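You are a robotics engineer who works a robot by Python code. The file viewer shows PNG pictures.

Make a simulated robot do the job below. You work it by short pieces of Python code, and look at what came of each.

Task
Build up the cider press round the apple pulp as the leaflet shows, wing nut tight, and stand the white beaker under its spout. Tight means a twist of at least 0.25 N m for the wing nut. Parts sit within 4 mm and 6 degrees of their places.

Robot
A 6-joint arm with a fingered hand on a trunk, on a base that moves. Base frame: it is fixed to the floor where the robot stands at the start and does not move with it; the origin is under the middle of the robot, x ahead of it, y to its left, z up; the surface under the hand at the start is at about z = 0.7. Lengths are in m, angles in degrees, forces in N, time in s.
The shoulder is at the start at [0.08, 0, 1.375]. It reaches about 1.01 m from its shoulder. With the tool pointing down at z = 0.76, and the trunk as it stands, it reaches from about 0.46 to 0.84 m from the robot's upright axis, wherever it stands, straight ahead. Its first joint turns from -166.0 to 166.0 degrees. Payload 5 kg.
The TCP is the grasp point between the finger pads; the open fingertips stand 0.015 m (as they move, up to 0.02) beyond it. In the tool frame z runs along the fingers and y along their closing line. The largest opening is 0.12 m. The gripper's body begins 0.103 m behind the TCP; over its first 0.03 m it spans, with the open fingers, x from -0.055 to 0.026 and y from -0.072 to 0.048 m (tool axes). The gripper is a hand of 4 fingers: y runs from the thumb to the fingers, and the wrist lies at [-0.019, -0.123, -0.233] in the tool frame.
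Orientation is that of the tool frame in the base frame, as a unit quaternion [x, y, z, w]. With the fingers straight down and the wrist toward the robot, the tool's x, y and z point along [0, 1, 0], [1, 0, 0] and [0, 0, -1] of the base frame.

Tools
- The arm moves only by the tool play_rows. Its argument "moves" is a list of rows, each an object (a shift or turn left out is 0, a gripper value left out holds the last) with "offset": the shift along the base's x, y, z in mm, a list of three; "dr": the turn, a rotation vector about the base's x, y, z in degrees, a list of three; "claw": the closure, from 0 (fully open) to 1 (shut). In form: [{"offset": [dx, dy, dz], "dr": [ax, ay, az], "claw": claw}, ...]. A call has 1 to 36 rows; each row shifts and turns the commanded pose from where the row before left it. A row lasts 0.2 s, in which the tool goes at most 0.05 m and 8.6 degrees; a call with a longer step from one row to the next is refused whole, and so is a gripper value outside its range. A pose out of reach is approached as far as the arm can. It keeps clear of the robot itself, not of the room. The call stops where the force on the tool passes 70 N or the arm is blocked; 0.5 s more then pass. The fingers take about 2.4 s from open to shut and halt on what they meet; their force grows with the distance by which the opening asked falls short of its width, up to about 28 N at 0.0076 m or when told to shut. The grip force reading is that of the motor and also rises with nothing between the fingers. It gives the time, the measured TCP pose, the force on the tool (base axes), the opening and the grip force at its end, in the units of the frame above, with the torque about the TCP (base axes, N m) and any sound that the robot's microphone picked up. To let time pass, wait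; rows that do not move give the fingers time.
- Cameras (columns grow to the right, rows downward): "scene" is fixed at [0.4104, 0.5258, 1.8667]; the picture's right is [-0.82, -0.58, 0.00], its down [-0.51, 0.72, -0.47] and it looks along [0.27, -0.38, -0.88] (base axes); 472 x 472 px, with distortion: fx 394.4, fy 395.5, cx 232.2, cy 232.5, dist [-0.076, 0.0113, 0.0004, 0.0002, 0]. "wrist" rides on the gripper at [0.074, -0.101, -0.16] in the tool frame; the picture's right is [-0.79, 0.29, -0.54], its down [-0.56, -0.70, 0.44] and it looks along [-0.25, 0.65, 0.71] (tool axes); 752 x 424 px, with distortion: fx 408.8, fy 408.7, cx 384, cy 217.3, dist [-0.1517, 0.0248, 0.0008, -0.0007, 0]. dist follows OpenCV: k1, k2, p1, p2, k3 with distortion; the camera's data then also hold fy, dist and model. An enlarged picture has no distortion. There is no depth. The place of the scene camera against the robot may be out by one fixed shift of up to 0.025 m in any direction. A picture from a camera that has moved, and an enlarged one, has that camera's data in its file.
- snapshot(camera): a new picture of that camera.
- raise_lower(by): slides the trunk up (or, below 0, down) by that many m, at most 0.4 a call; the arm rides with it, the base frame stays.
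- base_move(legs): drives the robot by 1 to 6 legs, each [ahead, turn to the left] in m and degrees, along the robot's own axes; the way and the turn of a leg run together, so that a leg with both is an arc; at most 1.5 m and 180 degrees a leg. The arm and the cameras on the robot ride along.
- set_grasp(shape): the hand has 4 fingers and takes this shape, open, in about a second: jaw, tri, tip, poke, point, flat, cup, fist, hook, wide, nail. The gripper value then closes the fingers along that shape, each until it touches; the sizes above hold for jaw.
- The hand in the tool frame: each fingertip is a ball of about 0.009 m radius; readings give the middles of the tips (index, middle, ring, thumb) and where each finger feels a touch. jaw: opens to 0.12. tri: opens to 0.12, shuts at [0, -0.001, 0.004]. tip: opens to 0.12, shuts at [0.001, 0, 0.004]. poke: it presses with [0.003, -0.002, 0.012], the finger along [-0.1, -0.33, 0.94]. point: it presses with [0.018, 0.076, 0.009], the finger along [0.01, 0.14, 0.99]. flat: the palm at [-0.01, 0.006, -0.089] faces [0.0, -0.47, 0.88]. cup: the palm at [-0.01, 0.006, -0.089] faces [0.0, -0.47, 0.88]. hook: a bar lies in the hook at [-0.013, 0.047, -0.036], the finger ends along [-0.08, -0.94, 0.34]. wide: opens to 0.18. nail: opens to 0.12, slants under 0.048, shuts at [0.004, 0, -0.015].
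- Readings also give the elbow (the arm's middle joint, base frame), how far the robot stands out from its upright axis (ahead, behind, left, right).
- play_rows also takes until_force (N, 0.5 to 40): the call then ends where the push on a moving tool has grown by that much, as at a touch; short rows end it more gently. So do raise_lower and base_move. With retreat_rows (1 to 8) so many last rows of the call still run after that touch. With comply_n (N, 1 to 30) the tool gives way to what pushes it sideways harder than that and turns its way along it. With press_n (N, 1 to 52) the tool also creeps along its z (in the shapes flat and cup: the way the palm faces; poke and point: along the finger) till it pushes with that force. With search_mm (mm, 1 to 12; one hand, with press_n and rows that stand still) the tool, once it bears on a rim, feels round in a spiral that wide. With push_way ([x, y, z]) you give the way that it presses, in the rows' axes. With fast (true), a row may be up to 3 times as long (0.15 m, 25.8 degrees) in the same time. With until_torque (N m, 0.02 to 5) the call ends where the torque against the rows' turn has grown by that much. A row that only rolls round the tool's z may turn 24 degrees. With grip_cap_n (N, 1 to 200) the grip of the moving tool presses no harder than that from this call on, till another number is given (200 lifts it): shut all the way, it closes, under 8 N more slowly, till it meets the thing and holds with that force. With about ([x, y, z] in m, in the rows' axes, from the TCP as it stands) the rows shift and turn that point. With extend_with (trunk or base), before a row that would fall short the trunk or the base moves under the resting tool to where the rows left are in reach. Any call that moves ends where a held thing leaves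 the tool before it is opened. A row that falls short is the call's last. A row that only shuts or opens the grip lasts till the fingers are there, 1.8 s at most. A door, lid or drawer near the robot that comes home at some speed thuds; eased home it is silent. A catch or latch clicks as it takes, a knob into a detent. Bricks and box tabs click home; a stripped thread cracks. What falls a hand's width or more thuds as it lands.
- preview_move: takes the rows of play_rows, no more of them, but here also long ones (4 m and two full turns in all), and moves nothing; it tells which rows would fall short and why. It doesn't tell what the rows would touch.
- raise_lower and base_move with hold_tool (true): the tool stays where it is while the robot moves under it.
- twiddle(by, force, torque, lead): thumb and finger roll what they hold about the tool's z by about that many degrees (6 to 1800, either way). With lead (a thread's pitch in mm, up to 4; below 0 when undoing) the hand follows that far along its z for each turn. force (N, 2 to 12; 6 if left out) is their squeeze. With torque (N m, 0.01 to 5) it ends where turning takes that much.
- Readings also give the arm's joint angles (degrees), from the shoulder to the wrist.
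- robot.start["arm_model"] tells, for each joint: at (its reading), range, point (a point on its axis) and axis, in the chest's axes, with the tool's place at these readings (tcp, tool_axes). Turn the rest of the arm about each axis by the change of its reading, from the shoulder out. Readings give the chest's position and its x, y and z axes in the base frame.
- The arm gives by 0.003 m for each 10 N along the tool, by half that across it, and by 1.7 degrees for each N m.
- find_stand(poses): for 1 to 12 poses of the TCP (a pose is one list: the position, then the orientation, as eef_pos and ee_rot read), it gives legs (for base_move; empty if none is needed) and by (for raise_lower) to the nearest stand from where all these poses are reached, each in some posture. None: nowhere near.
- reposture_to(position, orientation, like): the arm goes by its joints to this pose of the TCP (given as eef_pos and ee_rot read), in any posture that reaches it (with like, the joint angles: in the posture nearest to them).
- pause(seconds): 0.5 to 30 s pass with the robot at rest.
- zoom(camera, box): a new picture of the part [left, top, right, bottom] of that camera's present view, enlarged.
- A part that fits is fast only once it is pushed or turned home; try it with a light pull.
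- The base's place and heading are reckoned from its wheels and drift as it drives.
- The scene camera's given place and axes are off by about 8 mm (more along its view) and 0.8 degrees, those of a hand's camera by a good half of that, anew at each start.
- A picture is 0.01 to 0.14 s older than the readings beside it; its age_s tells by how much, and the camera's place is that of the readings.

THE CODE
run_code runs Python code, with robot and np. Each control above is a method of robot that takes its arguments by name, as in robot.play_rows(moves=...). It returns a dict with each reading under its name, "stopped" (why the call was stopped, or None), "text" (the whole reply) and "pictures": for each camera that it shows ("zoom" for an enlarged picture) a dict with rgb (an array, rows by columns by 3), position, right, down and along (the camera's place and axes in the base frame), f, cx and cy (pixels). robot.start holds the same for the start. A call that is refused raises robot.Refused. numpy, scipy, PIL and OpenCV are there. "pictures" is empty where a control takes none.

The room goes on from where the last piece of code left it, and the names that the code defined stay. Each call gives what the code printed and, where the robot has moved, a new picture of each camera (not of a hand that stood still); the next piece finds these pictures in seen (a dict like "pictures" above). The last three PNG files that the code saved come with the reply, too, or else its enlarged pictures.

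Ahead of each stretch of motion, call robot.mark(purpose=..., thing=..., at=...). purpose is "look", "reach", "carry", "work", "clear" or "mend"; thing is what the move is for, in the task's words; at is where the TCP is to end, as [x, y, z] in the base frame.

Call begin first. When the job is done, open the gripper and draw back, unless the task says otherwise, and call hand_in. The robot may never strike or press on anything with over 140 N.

Request:
begin()

```text
The code runs in /workdir/runs/start0.
t: 0.0
eef_pos: [0.654, 0.2903, 1.1516]
ee_rot: [0.707, 0.707, 0.0, 0.0]
ft_force: [-0.4, 0.6, 0.1]
wrist_torque: [0.01, -0.01, 0.0]
grip_width: 0.1197
grasp_force: 0.0
shape: jaw
fingertips: [[0.0076, 0.0672, 0.0043], [-0.0148, 0.0685, 0.0049], [-0.036, 0.0687, -0.0001], [0.0007, -0.0689, 0.0013]]
joint angles: [-31.0, 44.9, 0.0, 103.6, -19.9, -114.3, 17.1]
elbow: [0.3495, 0.1648, 1.114]
trunk travel left (down, up): [-0.654, 0.186]
robot x, y, heading: [0.0005, -0.0017, -0.1]
stands out: [0.745, 0.296, 0.381, 0.338]
chest position: [0.0002, -0.0005, 1.3754]
chest axes: [[1.0, 0.0, -0.0001], [0.0, 1.0, -0.0001], [0.0001, 0.0001, 1.0]]
at 0 s; pictures: scene, wrist
```

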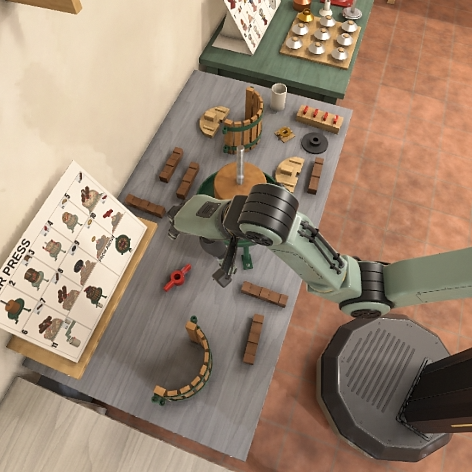

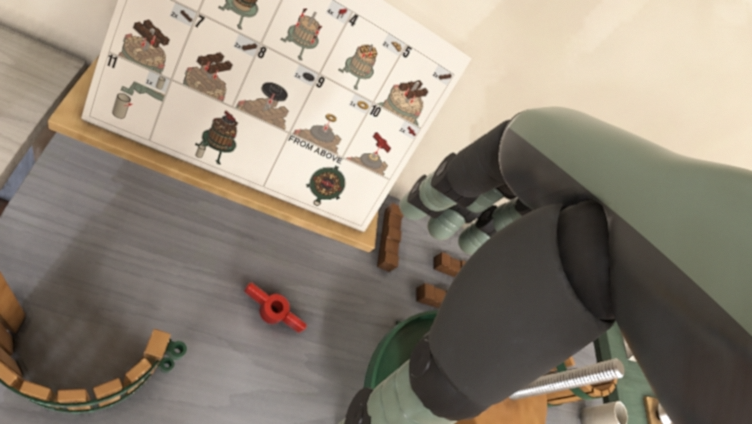

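```python
import json
from PIL import Image
print(robot.start.keys())
for k,v in robot.start.items():
    if k not in('pictures',): print(k, v)
for c,p in robot.start['pictures'].items():
    print(c, {k:v for k,v in p.items() if k!='rgb'})
def zz(cam,box,name):
    r=robot.zoom(camera=cam,box=box)
    p=r['pictures']['zoom']
    Image.fromarray(p['rgb']).save(name)
    print(name,p['rgb'].shape)
    return p
zz('scene',[0,150,170,370],'a.png')
zz('wrist',[80,0,480,250],'b.png')
zz('scene',[160,60,360,260],'c.png')
```

```text
dict_keys(['stopped', 'text', 't', 'eef_pos', 'ee_rot', 'ft_force', 'wrist_torque', 'grip_width', 'grasp_force', 'shape', 'fingertips', 'joint angles', 'elbow', 'trunk travel left (down, up)', 'robot x, y, heading', 'stands out', 'chest position', 'chest axes', 'pictures', 'arm_model'])
stopped None
text t: 0.0
eef_pos: [0.654, 0.2903, 1.1516]
ee_rot: [0.707, 0.707, 0.0, 0.0]
ft_force: [-0.4, 0.6, 0.1]
wrist_torque: [0.01, -0.01, 0.0]
grip_width: 0.1197
grasp_force: 0.0
shape: jaw
fingertips: [[0.0076, 0.0672, 0.0043], [-0.0148, 0.0685, 0.0049], [-0.036, 0.0687, -0.0001], [0.0007, -0.0689, 0.0013]]
joint angles: [-31.0, 44.9, 0.0, 103.6, -19.9, -114.3, 17.1]
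elbow: [0.3495, 0.1648, 1.114]
trunk travel left (down, up): [-0.654, 0.186]
robot x, y, heading: [0.0005, -0.0017, -0.1]
stands out: [0.745, 0.296, 0.381, 0.338]
chest position: [0.0002, -0.0005, 1.3754]
chest axes: [[1.0, 0.0, -0.0001], [0.0, 1.0, -0.0001], [0.0001, 0.0001, 1.0]]
t 0.0
eef_pos [0.654, 0.2903, 1.1516]
ee_rot [0.707, 0.707, 0.0, 0.0]
ft_force [-0.4, 0.6, 0.1]
wrist_torque [0.01, -0.01, 0.0]
grip_width 0.1197
grasp_force 0.0
shape jaw
fingertips [[0.0076, 0.0672, 0.0043], [-0.0148, 0.0685, 0.0049], [-0.036, 0.0687, -0.0001], [0.0007, -0.0689, 0.0013]]
joint angles [-31.0, 44.9, 0.0, 103.6, -19.9, -114.3, 17.1]
elbow [0.3495, 0.1648, 1.114]
trunk travel left (down, up) [-0.654, 0.186]
robot x, y, heading [0.0005, -0.0017, -0.1]
stands out [0.745, 0.296, 0.381, 0.338]
chest position [0.0002, -0.0005, 1.3754]
chest axes [[1.0, 0.0, -0.0001], [0.0, 1.0, -0.0001], [0.0001, 0.0001, 1.0]]
arm_model {'at': [-30.99, 44.93, 0.0, 103.62, -19.87, -114.33, 17.14], 'range': [[-164.0, 164.0], [-66.0, 124.0], [0.0, 0.0], [2.0, 147.0], [-164.0, 164.0], [-115.0, 115.0], [-172.0, 172.0]], 'point': [[0.0799, -0.0002, 0.1051], [0.0799, -0.0002, 0.0001], [0.1538, 0.0443, -0.0864], [0.3499, 0.162, -0.2608], [0.4268, 0.2082, -0.1882], [0.5302, 0.2703, 0.009], [0.5723, 0.2703, -0.0469]], 'axis': [[0.0001, 0.0001, -1.0], [0.5149, -0.8573, 0.0], [0.0, 0.0, 0.0], [0.5149, -0.8573, 0.0], [0.4472, 0.2685, 0.8532], [0.2356, -0.9555, 0.1773], [0.602, 0.0003, -0.7985]], 'slides': [False, False, False, False, False, False, False], 'tcp': [0.6532, 0.2898, -0.2239], 'tool_axes': [[-0.0003, 1.0, 0.0001], [1.0, 0.0003, 0.0002], [0.0002, 0.0001, -1.0]]}
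scene {'position': array([0.4104, 0.5258, 1.8667]), 'right': array([-0.8159, -0.5783,  0.    ]), 'down': array([-0.5113,  0.7214, -0.467 ]), 'along': array([ 0.2701, -0.381 , -0.8842]), 'f': 394.4, 'cx': 232.2, 'cy': 232.5, 'fy': 395.5, 'dist': array([-0.076 ,  0.0113,  0.0004,  0.0002,  0.    ]), 'model': 'radial', 'age_s': 0.071}
wrist {'position': array([0.552 , 0.3636, 1.3103]), 'right': array([ 0.2884, -0.7893,  0.5422]), 'down': array([-0.7   , -0.5601, -0.443 ]), 'along': array([ 0.6533, -0.2517, -0.714 ]), 'f': 408.8, 'cx': 384.0, 'cy': 217.3, 'fy': 408.7, 'dist': array([-0.1517,  0.0248,  0.0008, -0.0007,  0.    ]), 'model': 'radial', 'age_s': 0.021}
a.png (472, 472, 3)
b.png (421, 752, 3)
c.png (472, 472, 3)
at 0 s; pictures: a.png, b.png, c.png
```

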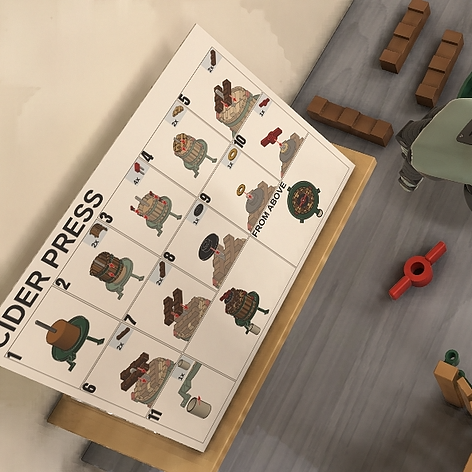

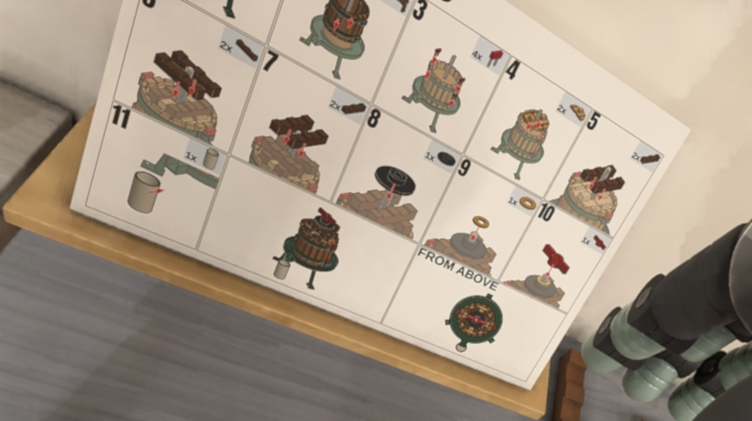

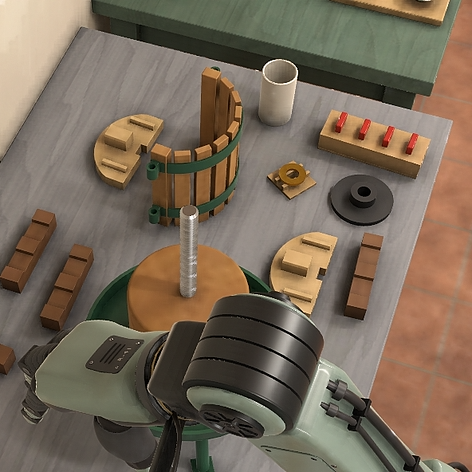

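```python
def zoom(cam,box):
    return robot.zoom(camera=cam,box=[float(b) for b in box])['pictures']['zoom']
def zc(cam,cx,cy,w):
    h = w if cam=='scene' else w*424/752
    return zoom(cam,[cx-w/2,cy-h/2,cx+w/2,cy+h/2])
def tile(ps,n,name,scale=1,rot=0):
    ims=[p['rgb'] if isinstance(p,dict) else p for p in ps]
    if rot: ims=[np.rot90(i,rot) for i in ims]
    h=max(i.shape[0] for i in ims); w=max(i.shape[1] for i in ims)
    rows=(len(ims)+n-1)//n
    out=np.zeros((rows*h,n*w,3),np.uint8)
    for k,i in enumerate(ims):
        out[(k//n)*h:(k//n)*h+i.shape[0],(k%n)*w:(k%n)*w+i.shape[1]]=i
    im=Image.fromarray(out)
    if scale!=1: im=im.resize((int(im.width*scale),int(im.height*scale)),Image.LANCZOS)
    im.save(name)
ps=[zc('scene',x,y,60) for x,y in [(28,305),(32,276),(53,250),(72,222),(88,196),(48,328)]]
tile(ps,3,'a.png',1.2,rot=-1)
ps=[zc('wrist',x,y,125) for x,y in [(145,45),(210,72),(266,103),(322,134),(372,153),(300,36)]]
tile(ps,2,'b.png')
ps=[zc('wrist',x,y,125) for x,y in [(358,66),(410,98),(327,184),(220,137),(130,104),(240,36)]]
tile(ps,2,'c.png')
```

```text
Traceback (most recent call last):
  File "code2", line 18, in <module>
    ps=[zc('scene',x,y,60) for x,y in [(28,305),(32,276),(53,250),(72,222),(88,196),(48,328)]]
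        ~~^^^^^^^^^^^^^^^^
  File "code2", line 6, in zc
    return zoom(cam,[cx-w/2,cy-h/2,cx+w/2,cy+h/2])
  File "code2", line 3, in zoom
    return robot.zoom(camera=cam,box=[float(b) for b in box])['pictures']['zoom']
           ~~~~~~~~~~^^^^^^^^^^^^^^^^^^^^^^^^^^^^^^^^^^^^^^^^
Refused: -2.0 is not a number from 0 to 472
at 0 s; pictures: none, as the robot has not moved
```

```python
def zc(cam,cx,cy,w):
    W,H=(472,472) if cam=='scene' else (752,424)
    h = w*H/W
    x0=min(max(cx-w/2,0),W-w); y0=min(max(cy-h/2,0),H-h)
    return zoom(cam,[x0,y0,x0+w,y0+h])
ps=[zc('scene',x,y,60) for x,y in [(28,305),(32,276),(53,250),(72,222),(88,196),(48,328)]]
tile(ps,3,'a.png',1.2,rot=-1)
ps=[zc('wrist',x,y,125) for x,y in [(145,45),(210,72),(266,103),(322,134),(372,153),(300,36)]]
tile(ps,2,'b.png')
ps=[zc('wrist',x,y,125) for x,y in [(358,66),(410,98),(327,184),(220,137),(130,104),(240,36)]]
tile(ps,2,'c.png')
```

```text
at 0 s; pictures: a.png, b.png, c.png
```

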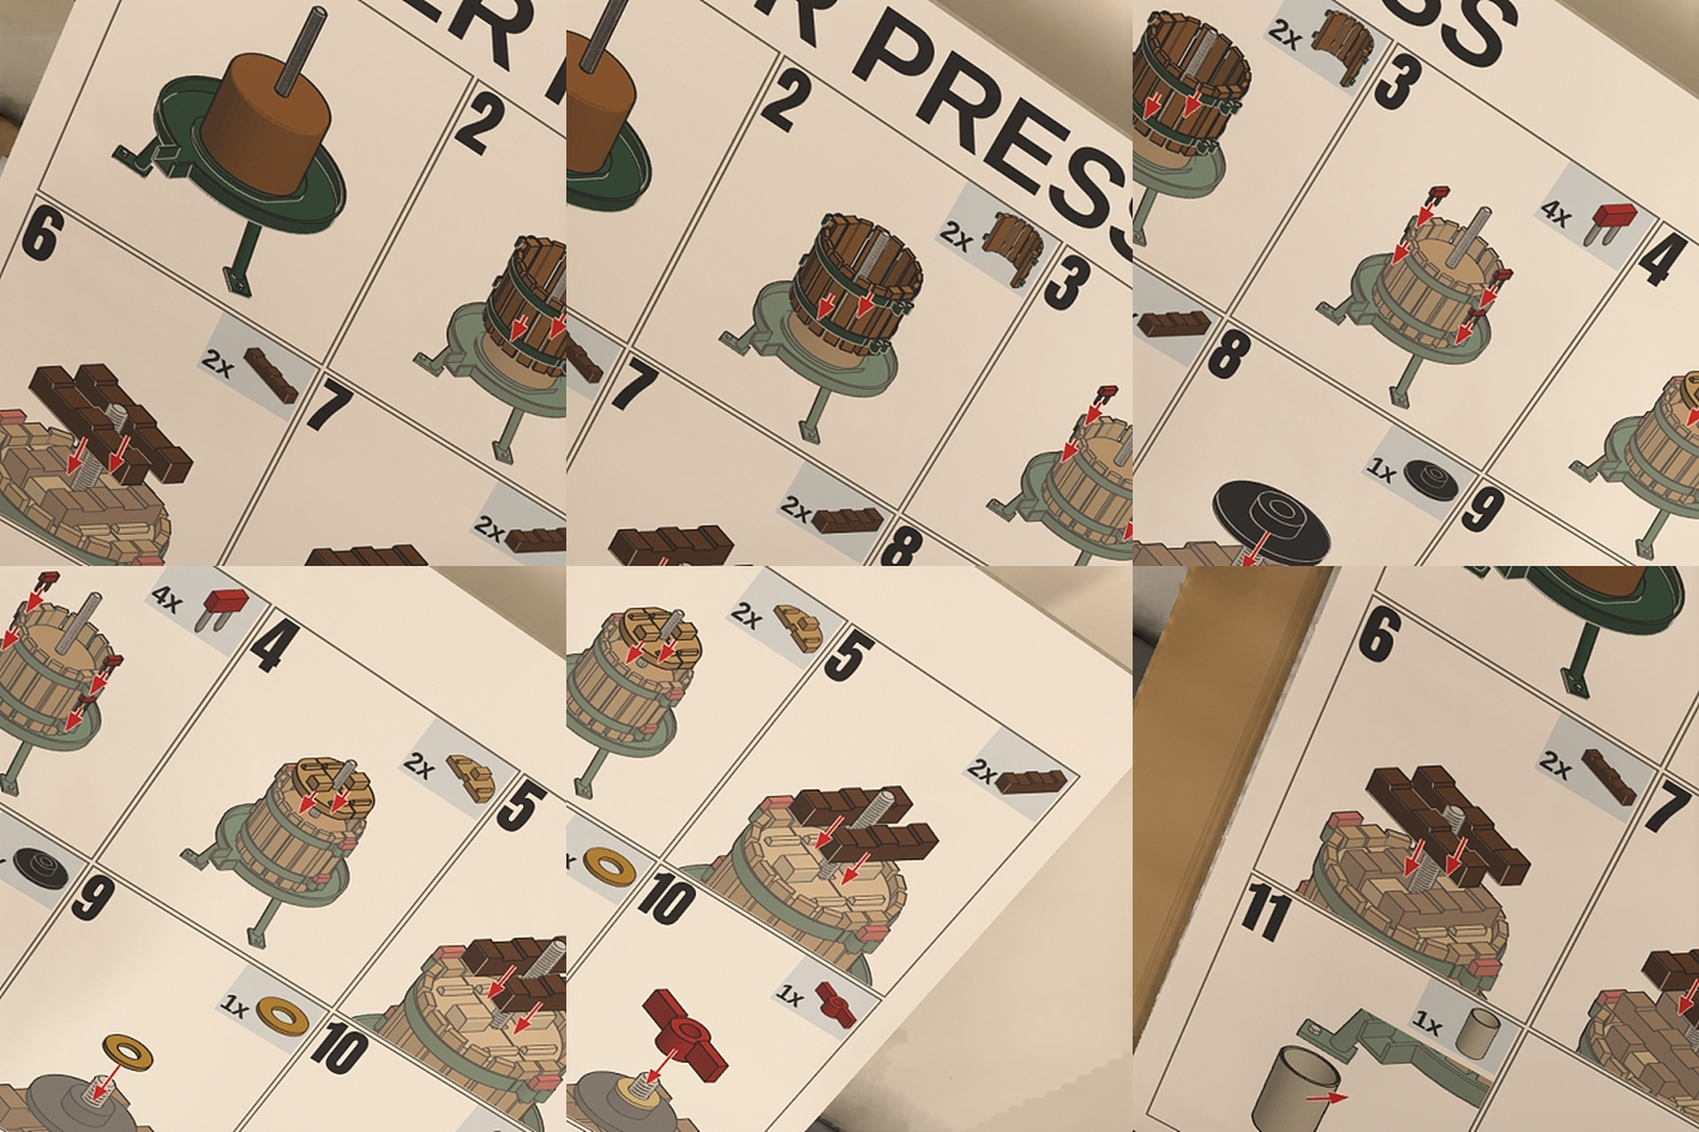

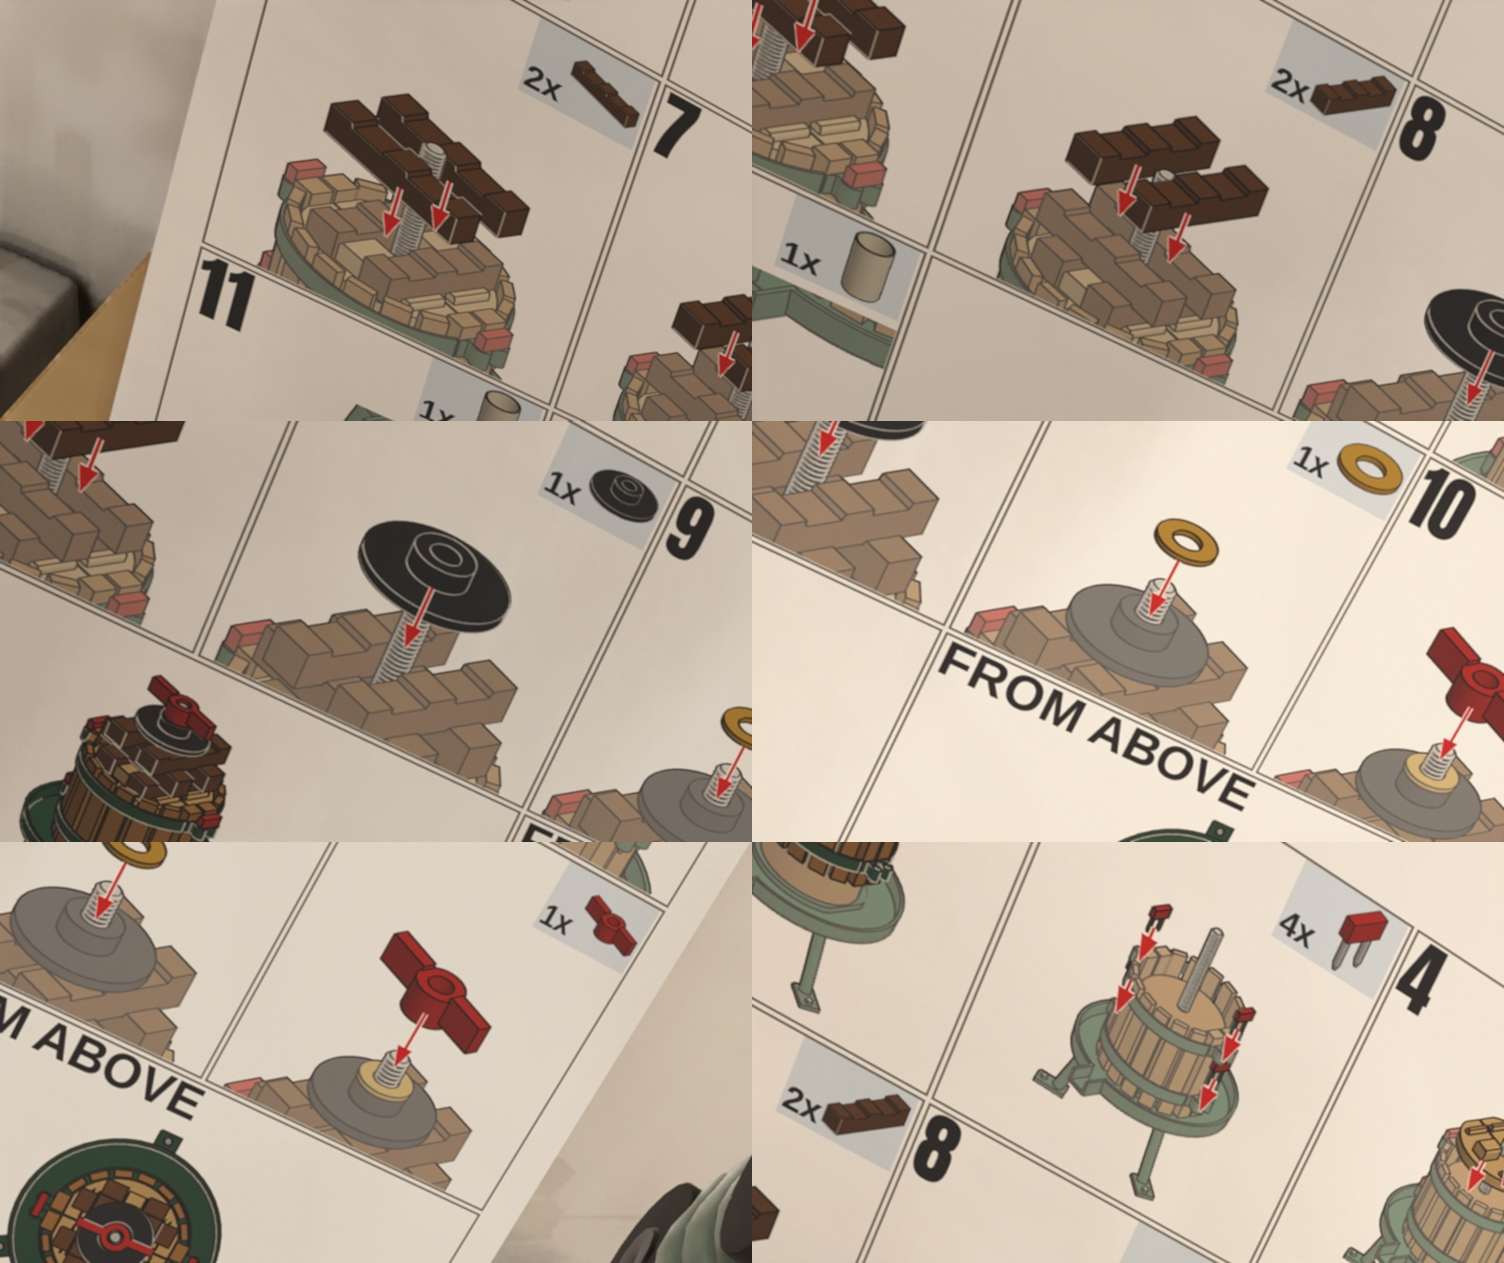

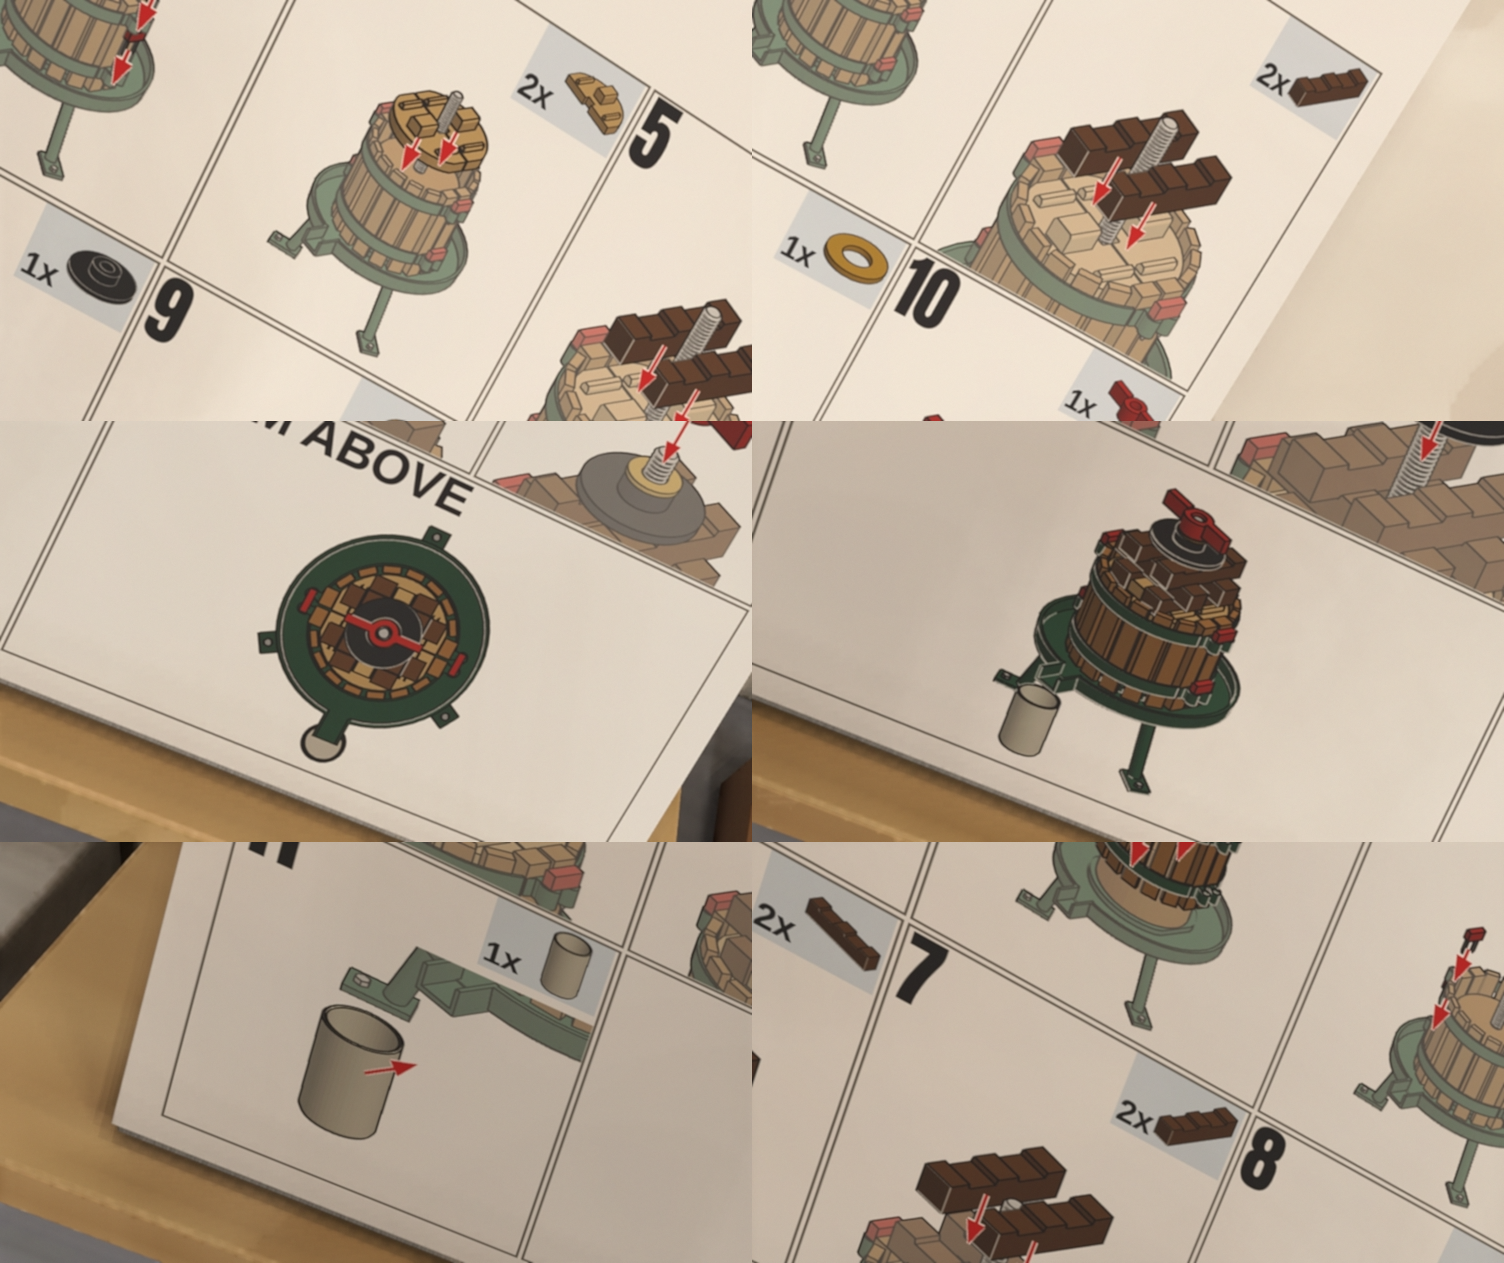

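```python
ps=[zc('scene',x,y,w) for x,y,w in [(245,120,78),(320,120,60),(300,140,60),(298,176,60),(212,122,60),(178,172,70)]]
tile(ps,3,'a.png',1.2)
ps=[zc('scene',x,y,w) for x,y,w in [(185,360,100),(258,318,100),(178,278,50),(238,180,100),(225,250,100),(148,210,60)]]
tile(ps,3,'b.png',1.2)
ps=[zc('wrist',x,y,w) for x,y,w in [(100,350,220),(165,352,100),(275,308,125),(560,380,200)]]
tile(ps,2,'c.png')
```

```text
at 0 s; pictures: a.png, b.png, c.png
```

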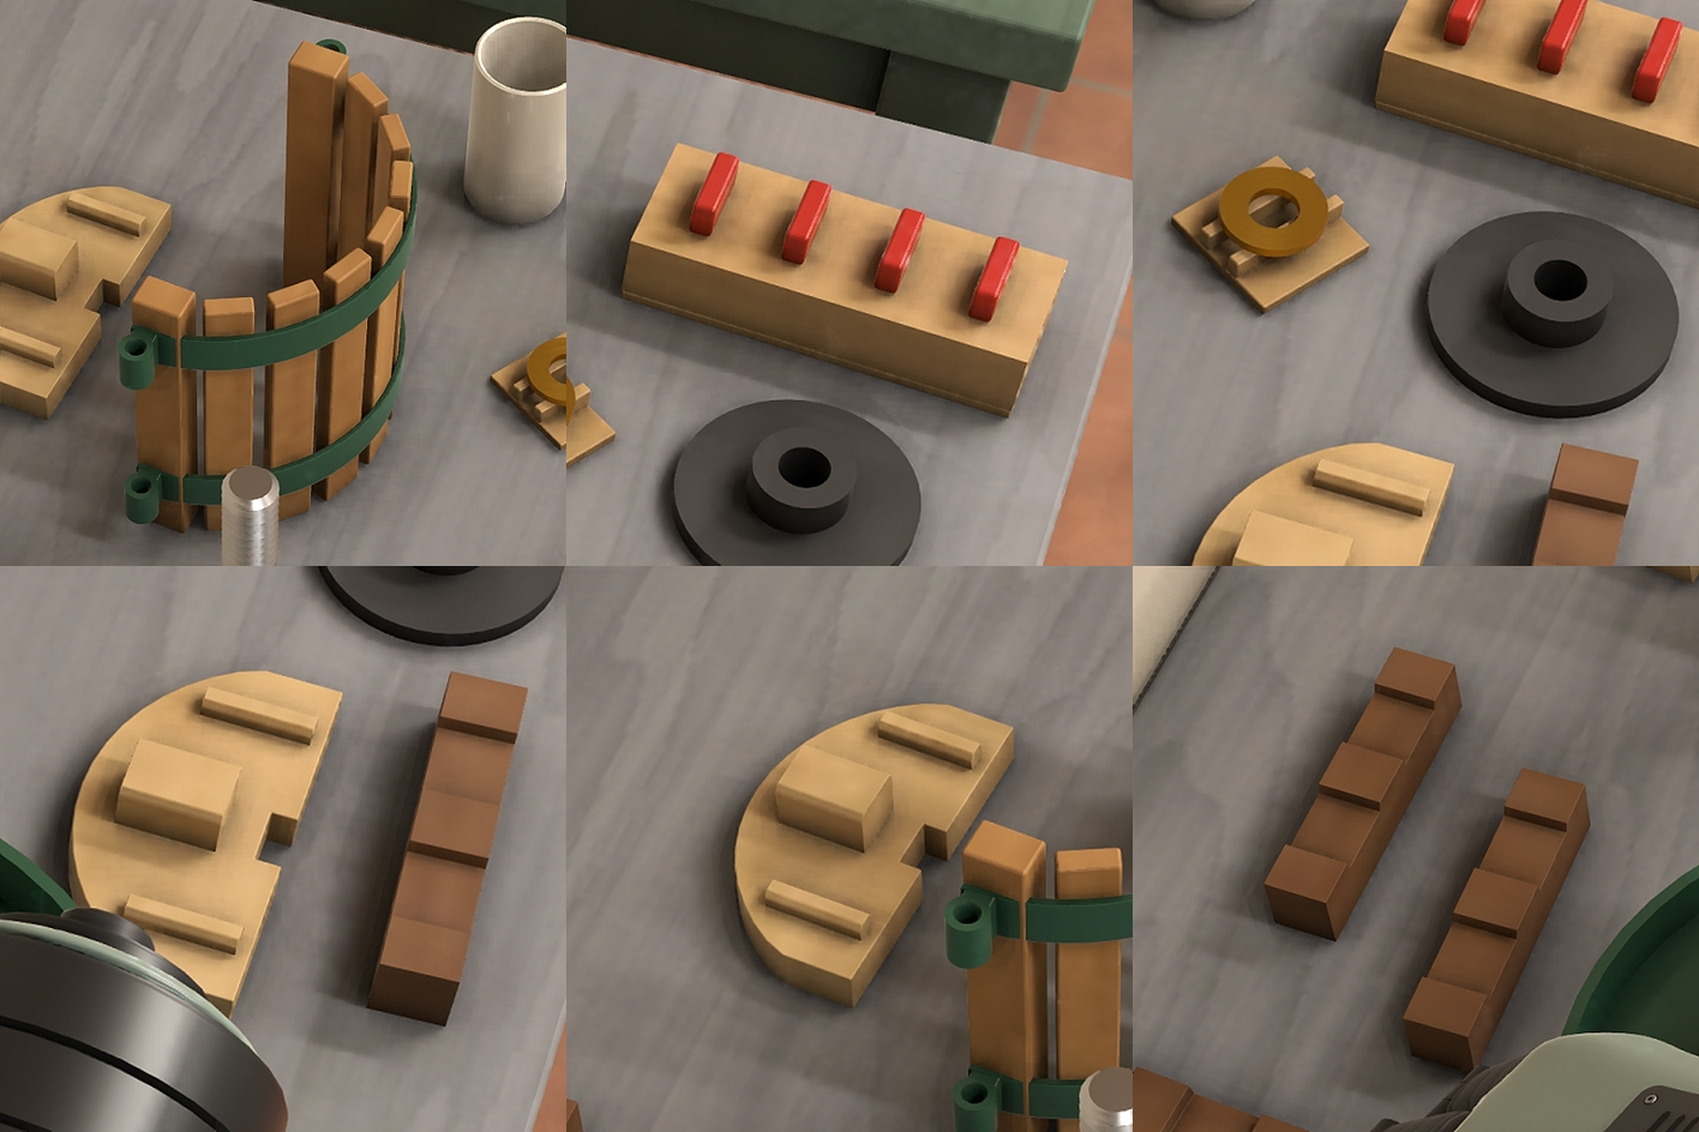

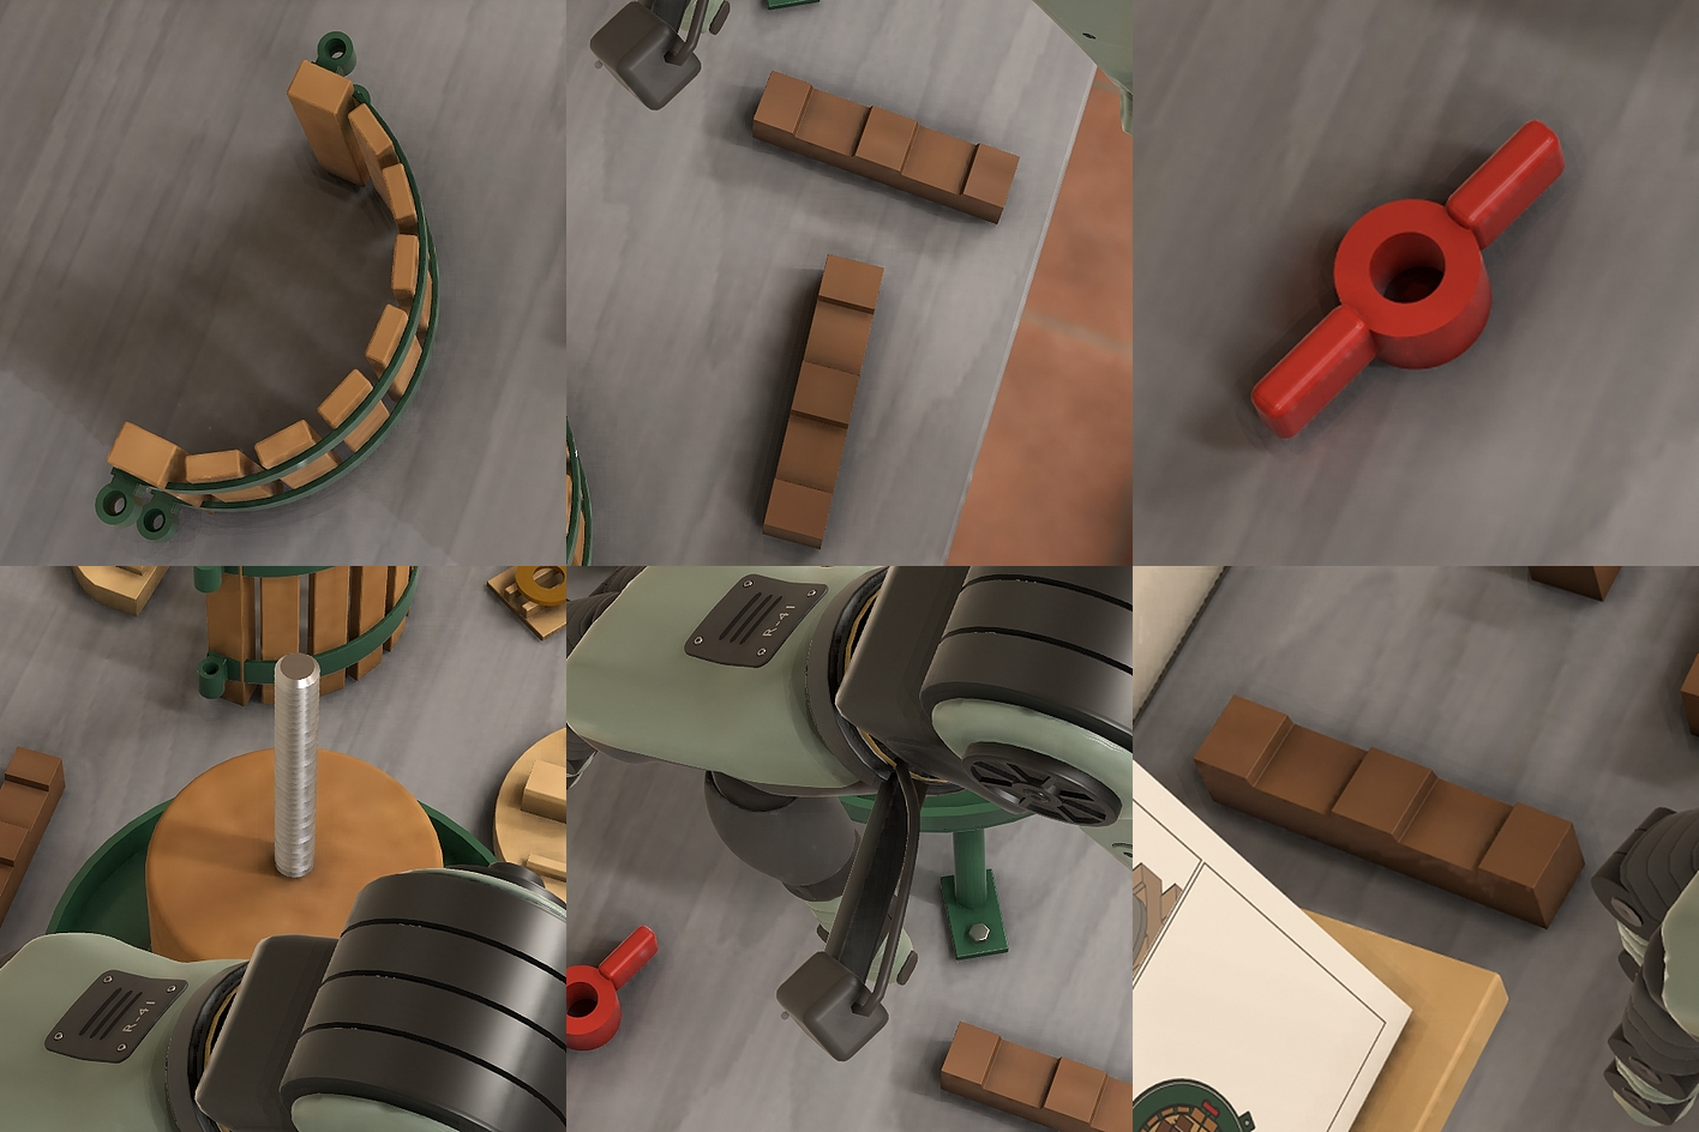

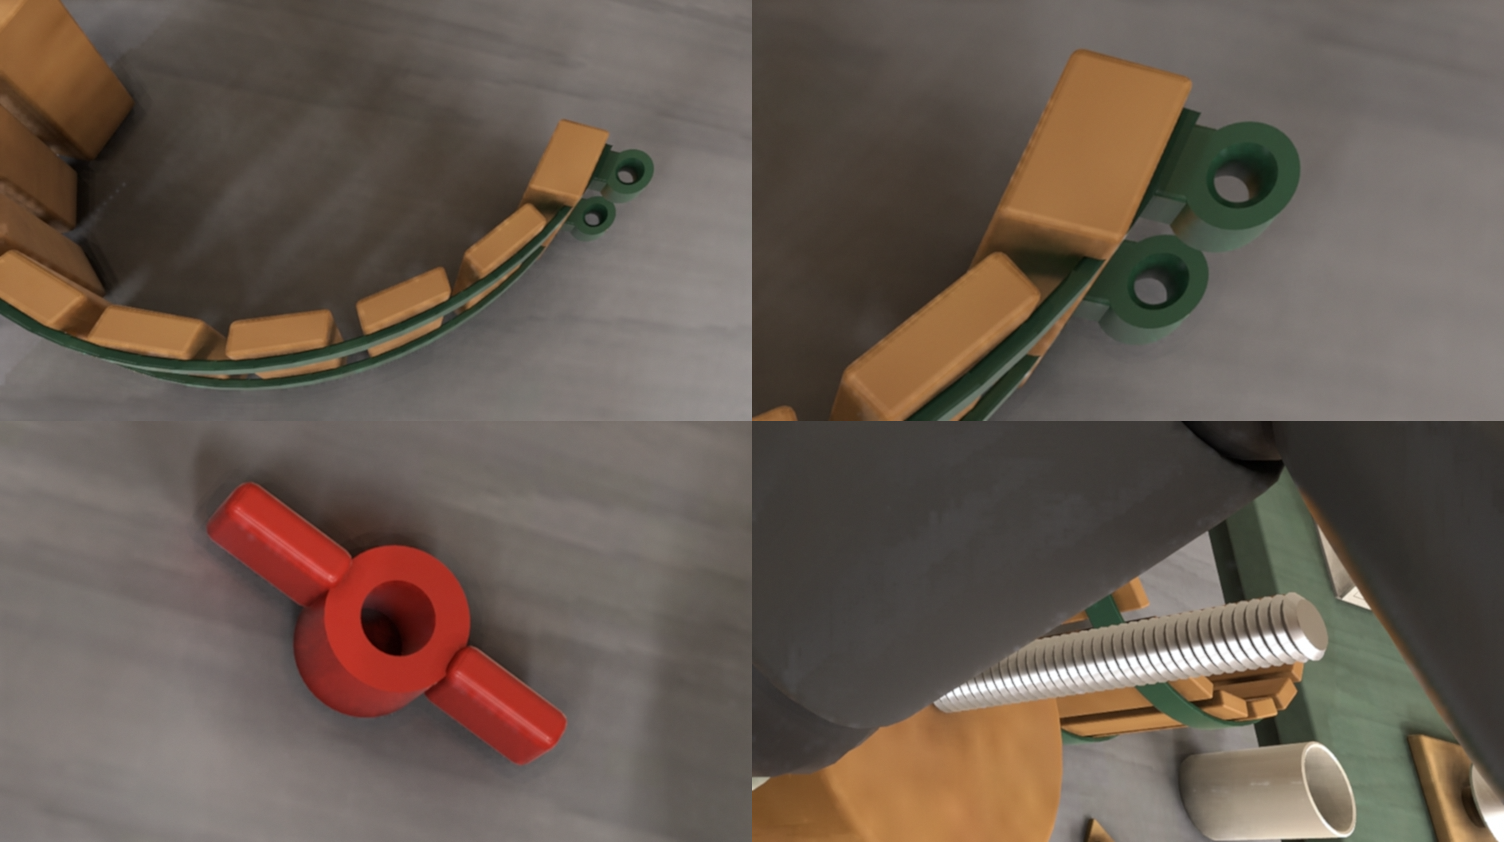

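```python
import cv2
from scipy.spatial.transform import Rotation as Ro
from scipy.optimize import least_squares
np.set_printoptions(precision=4,suppress=True,linewidth=160)
def camR(p):
    M=np.array([p['right'],p['down'],p['along']],float).T
    U,_,V=np.linalg.svd(M); return U@V
def Kd(p):
    return np.array([[p['f'],0,p['cx']],[0,p.get('fy',p['f']),p['cy']],[0,0,1.]]), np.array(p.get('dist',np.zeros(5)),float)
def ray(p,u,v):
    K,d=Kd(p)
    x=cv2.undistortPointsIter(np.array([[[u,v]]],float),K,d,None,None,(3,50,1e-9))[0,0]
    r=camR(p)@np.array([x[0],x[1],1]); return np.array(p['position'],float), r/np.linalg.norm(r)
def hit(p,u,v,z):
    o,r=ray(p,u,v); return o+r*(z-o[2])/r[2]
def proj(p,X):
    X=np.atleast_2d(np.array(X,float)); K,d=Kd(p)
    c=(X-np.array(p['position']))@camR(p)
    x=c[:,0]/c[:,2]; y=c[:,1]/c[:,2]; r2=x*x+y*y
    k=1+d[0]*r2+d[1]*r2*r2+d[4]*r2**3
    xd=x*k+2*d[2]*x*y+d[3]*(r2+2*x*x); yd=y*k+d[2]*(r2+2*y*y)+2*d[3]*x*y
    out=np.stack([K[0,0]*xd+K[0,2],K[1,1]*yd+K[1,2]],1)
    out[(c[:,2]<=0)|(r2>2.5)]=-1e4
    return out
def tri(obs):
    A=np.zeros((3,3));b=np.zeros(3);rs=[ray(*o) for o in obs]
    for o,r in rs:
        M=np.eye(3)-np.outer(r,r);A+=M;b+=M@o
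    X=np.linalg.solve(A,b)
    return X,[float(np.linalg.norm(np.cross(X-o,r))) for o,r in rs]
def ortho(ps,x0,x1,y0,y1,z,res,grid=0.05,name=None):
    # picture: up = +x, left = +y
    if isinstance(ps,dict): ps=[ps]
    xs=np.arange(x1,x0,-res); ys=np.arange(y1,y0,-res)
    XX,YY=np.meshgrid(xs,ys,indexing='ij')
    P=np.stack([XX.ravel(),YY.ravel(),np.full(XX.size,z)],1)
    out=np.zeros(XX.shape+(3,),np.uint8)
    for p in ps:
        uv=proj(p,P).astype(np.float32).reshape(XX.shape+(2,))
        im=cv2.remap(p['rgb'],uv[...,0],uv[...,1],cv2.INTER_CUBIC)
        H,W=p['rgb'].shape[:2]
        m=(uv[...,0]>1)&(uv[...,0]<W-2)&(uv[...,1]>1)&(uv[...,1]<H-2)
        out[m]=im[m]
    if grid:
        ov=out.copy()
        for gx in np.arange(np.ceil(x0/grid)*grid,x1,grid):
            r=int(round((x1-gx)/res)); cv2.line(ov,(0,r),(out.shape[1],r),(0,255,255),1)
        for gy in np.arange(np.ceil(y0/grid)*grid,y1,grid):
            c=int(round((y1-gy)/res)); cv2.line(ov,(c,0),(c,out.shape[0]),(0,255,255),1)
        out=cv2.addWeighted(out,0.7,ov,0.3,0)
        for gx in np.arange(np.ceil(x0/grid)*grid,x1,grid):
            r=int(round((x1-gx)/res)); cv2.putText(out,'%.3f'%gx,(2,r-2),0,0.4,(255,255,0),1)
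        for gy in np.arange(np.ceil(y0/grid)*grid,y1,grid):
            c=int(round((y1-gy)/res)); cv2.putText(out,'%.3f'%gy,(c+2,12),0,0.4,(255,255,0),1)
    if name: Image.fromarray(out).save(name)
    return out
def scan_scene(x0=80,x1=400,y0=60,y1=440):
    ps=[]
    for x in np.arange(x0,x1+1,62):
        for y in np.arange(y0,y1+1,62):
            ps.append(zc('scene',x,y,78))
    return ps
import time
t=time.time()
S0=scan_scene()
print(time.time()-t,len(S0),{k:v for k,v in S0[0].items() if k!='rgb'})
sc0=robot.start['pictures']['scene']; wr0=robot.start['pictures']['wrist']
ortho([sc0]+S0,0.25,1.15,-0.75,0.85,0.70,0.001,0.1,'a.png')
W0=[zc('wrist',x,y,125) for x,y in [(165,352),(275,308),(60,380),(600,370),(400,240),(445,275),(30,310),(110,390)]]
tile(W0,2,'b.png')
```

```text
21.550336837768555 42 {'position': array([0.4104, 0.5258, 1.8667]), 'right': array([-0.8159, -0.5783,  0.    ]), 'down': array([-0.5113,  0.7214, -0.467 ]), 'along': array([ 0.2701, -0.381 , -0.8842]), 'f': 2201.4, 'cx': 1112.8, 'cy': 1226.7, 'age_s': 0.071}
at 0 s; pictures: a.png, b.png
```

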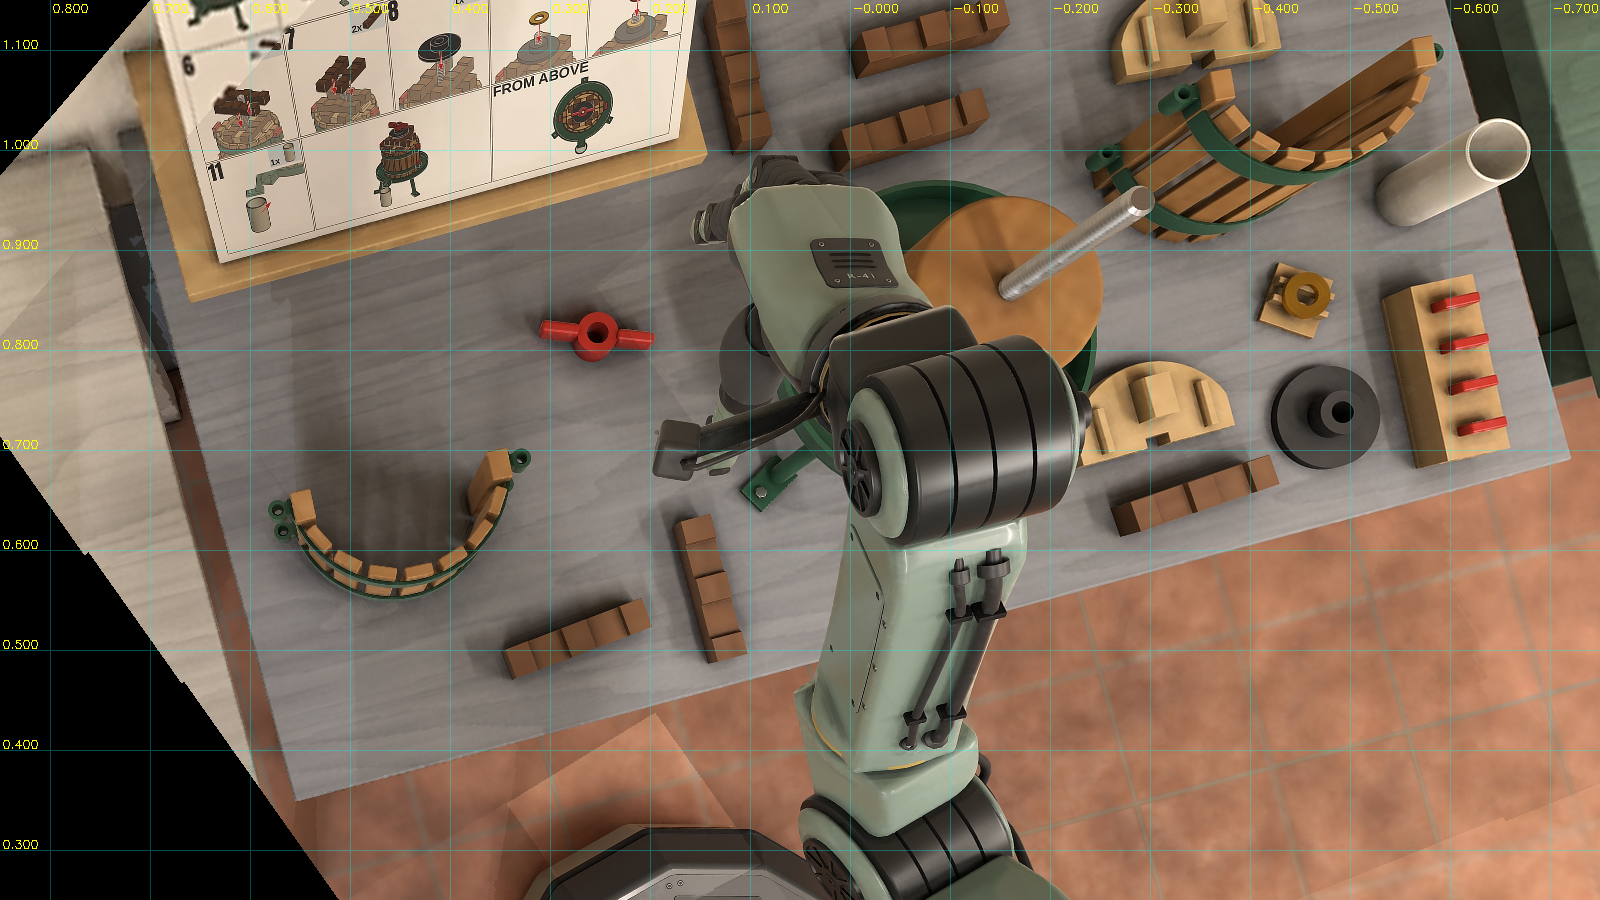

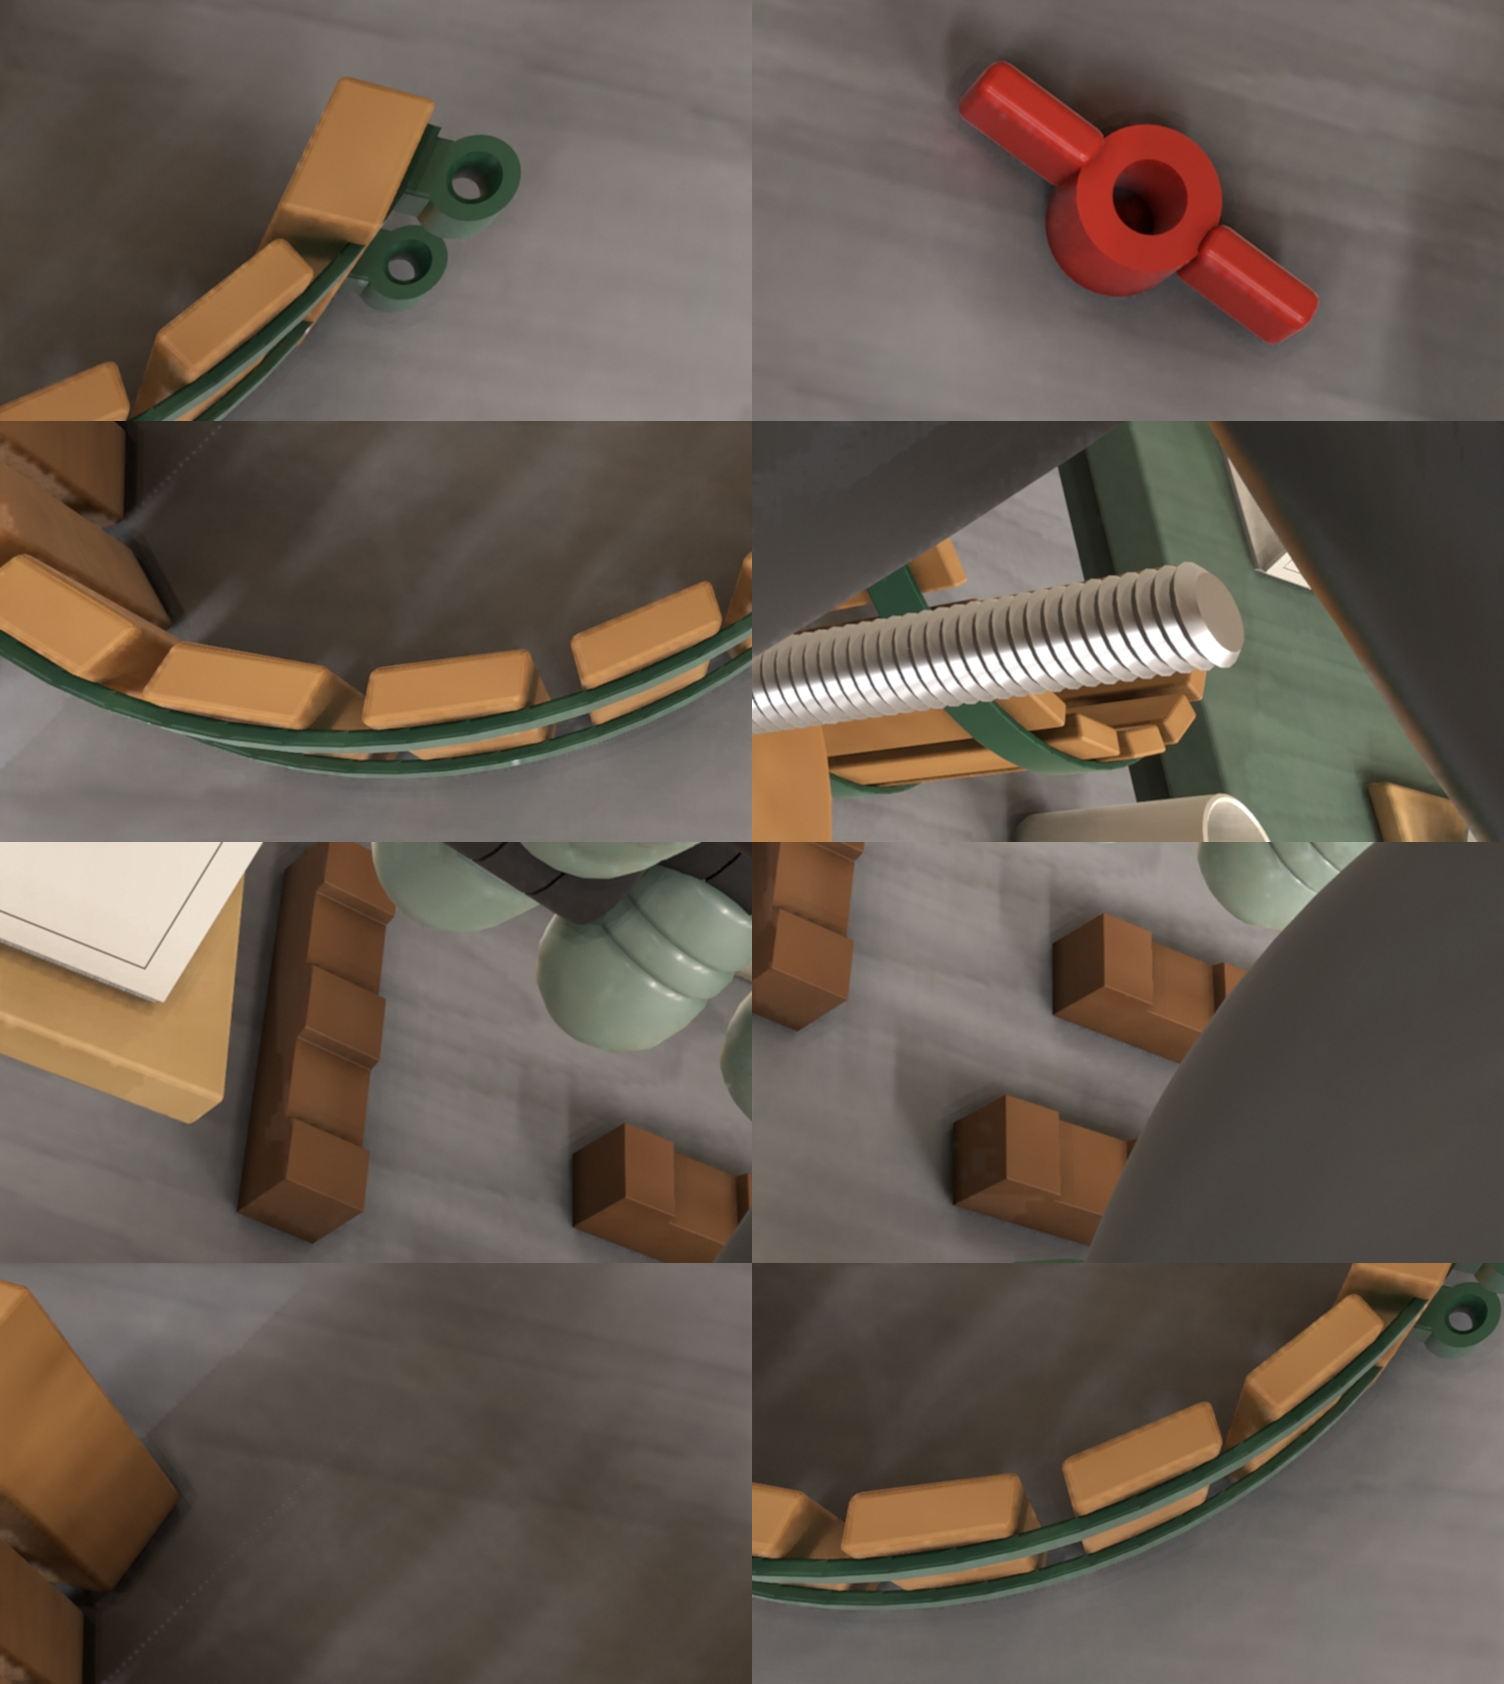

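```python
ps=[zc('scene',390,385,165),zc('scene',250,440,80),zc('scene',50,395,100)]
tile(ps,3,'a.png',1.2)
pA=zc('scene',200,320,50); pN=zc('scene',178,278,50); pS=zc('scene',240,165,50)
tile([pA,pN,pS],3,'b.png')
print({k:v for k,v in W0[0].items() if k!='rgb'})
import os; print(os.cpu_count()); print(cv2.__version__)
```

```text
{'position': array([0.552 , 0.3636, 1.3103]), 'right': array([ 0.2884, -0.7893,  0.5422]), 'down': array([-0.7   , -0.5601, -0.443 ]), 'along': array([ 0.6533, -0.2517, -0.714 ]), 'f': 1981.7, 'cx': 1528.1, 'cy': -497.6, 'age_s': 0.021}
2
4.12.0
at 0 s; pictures: a.png, b.png
```

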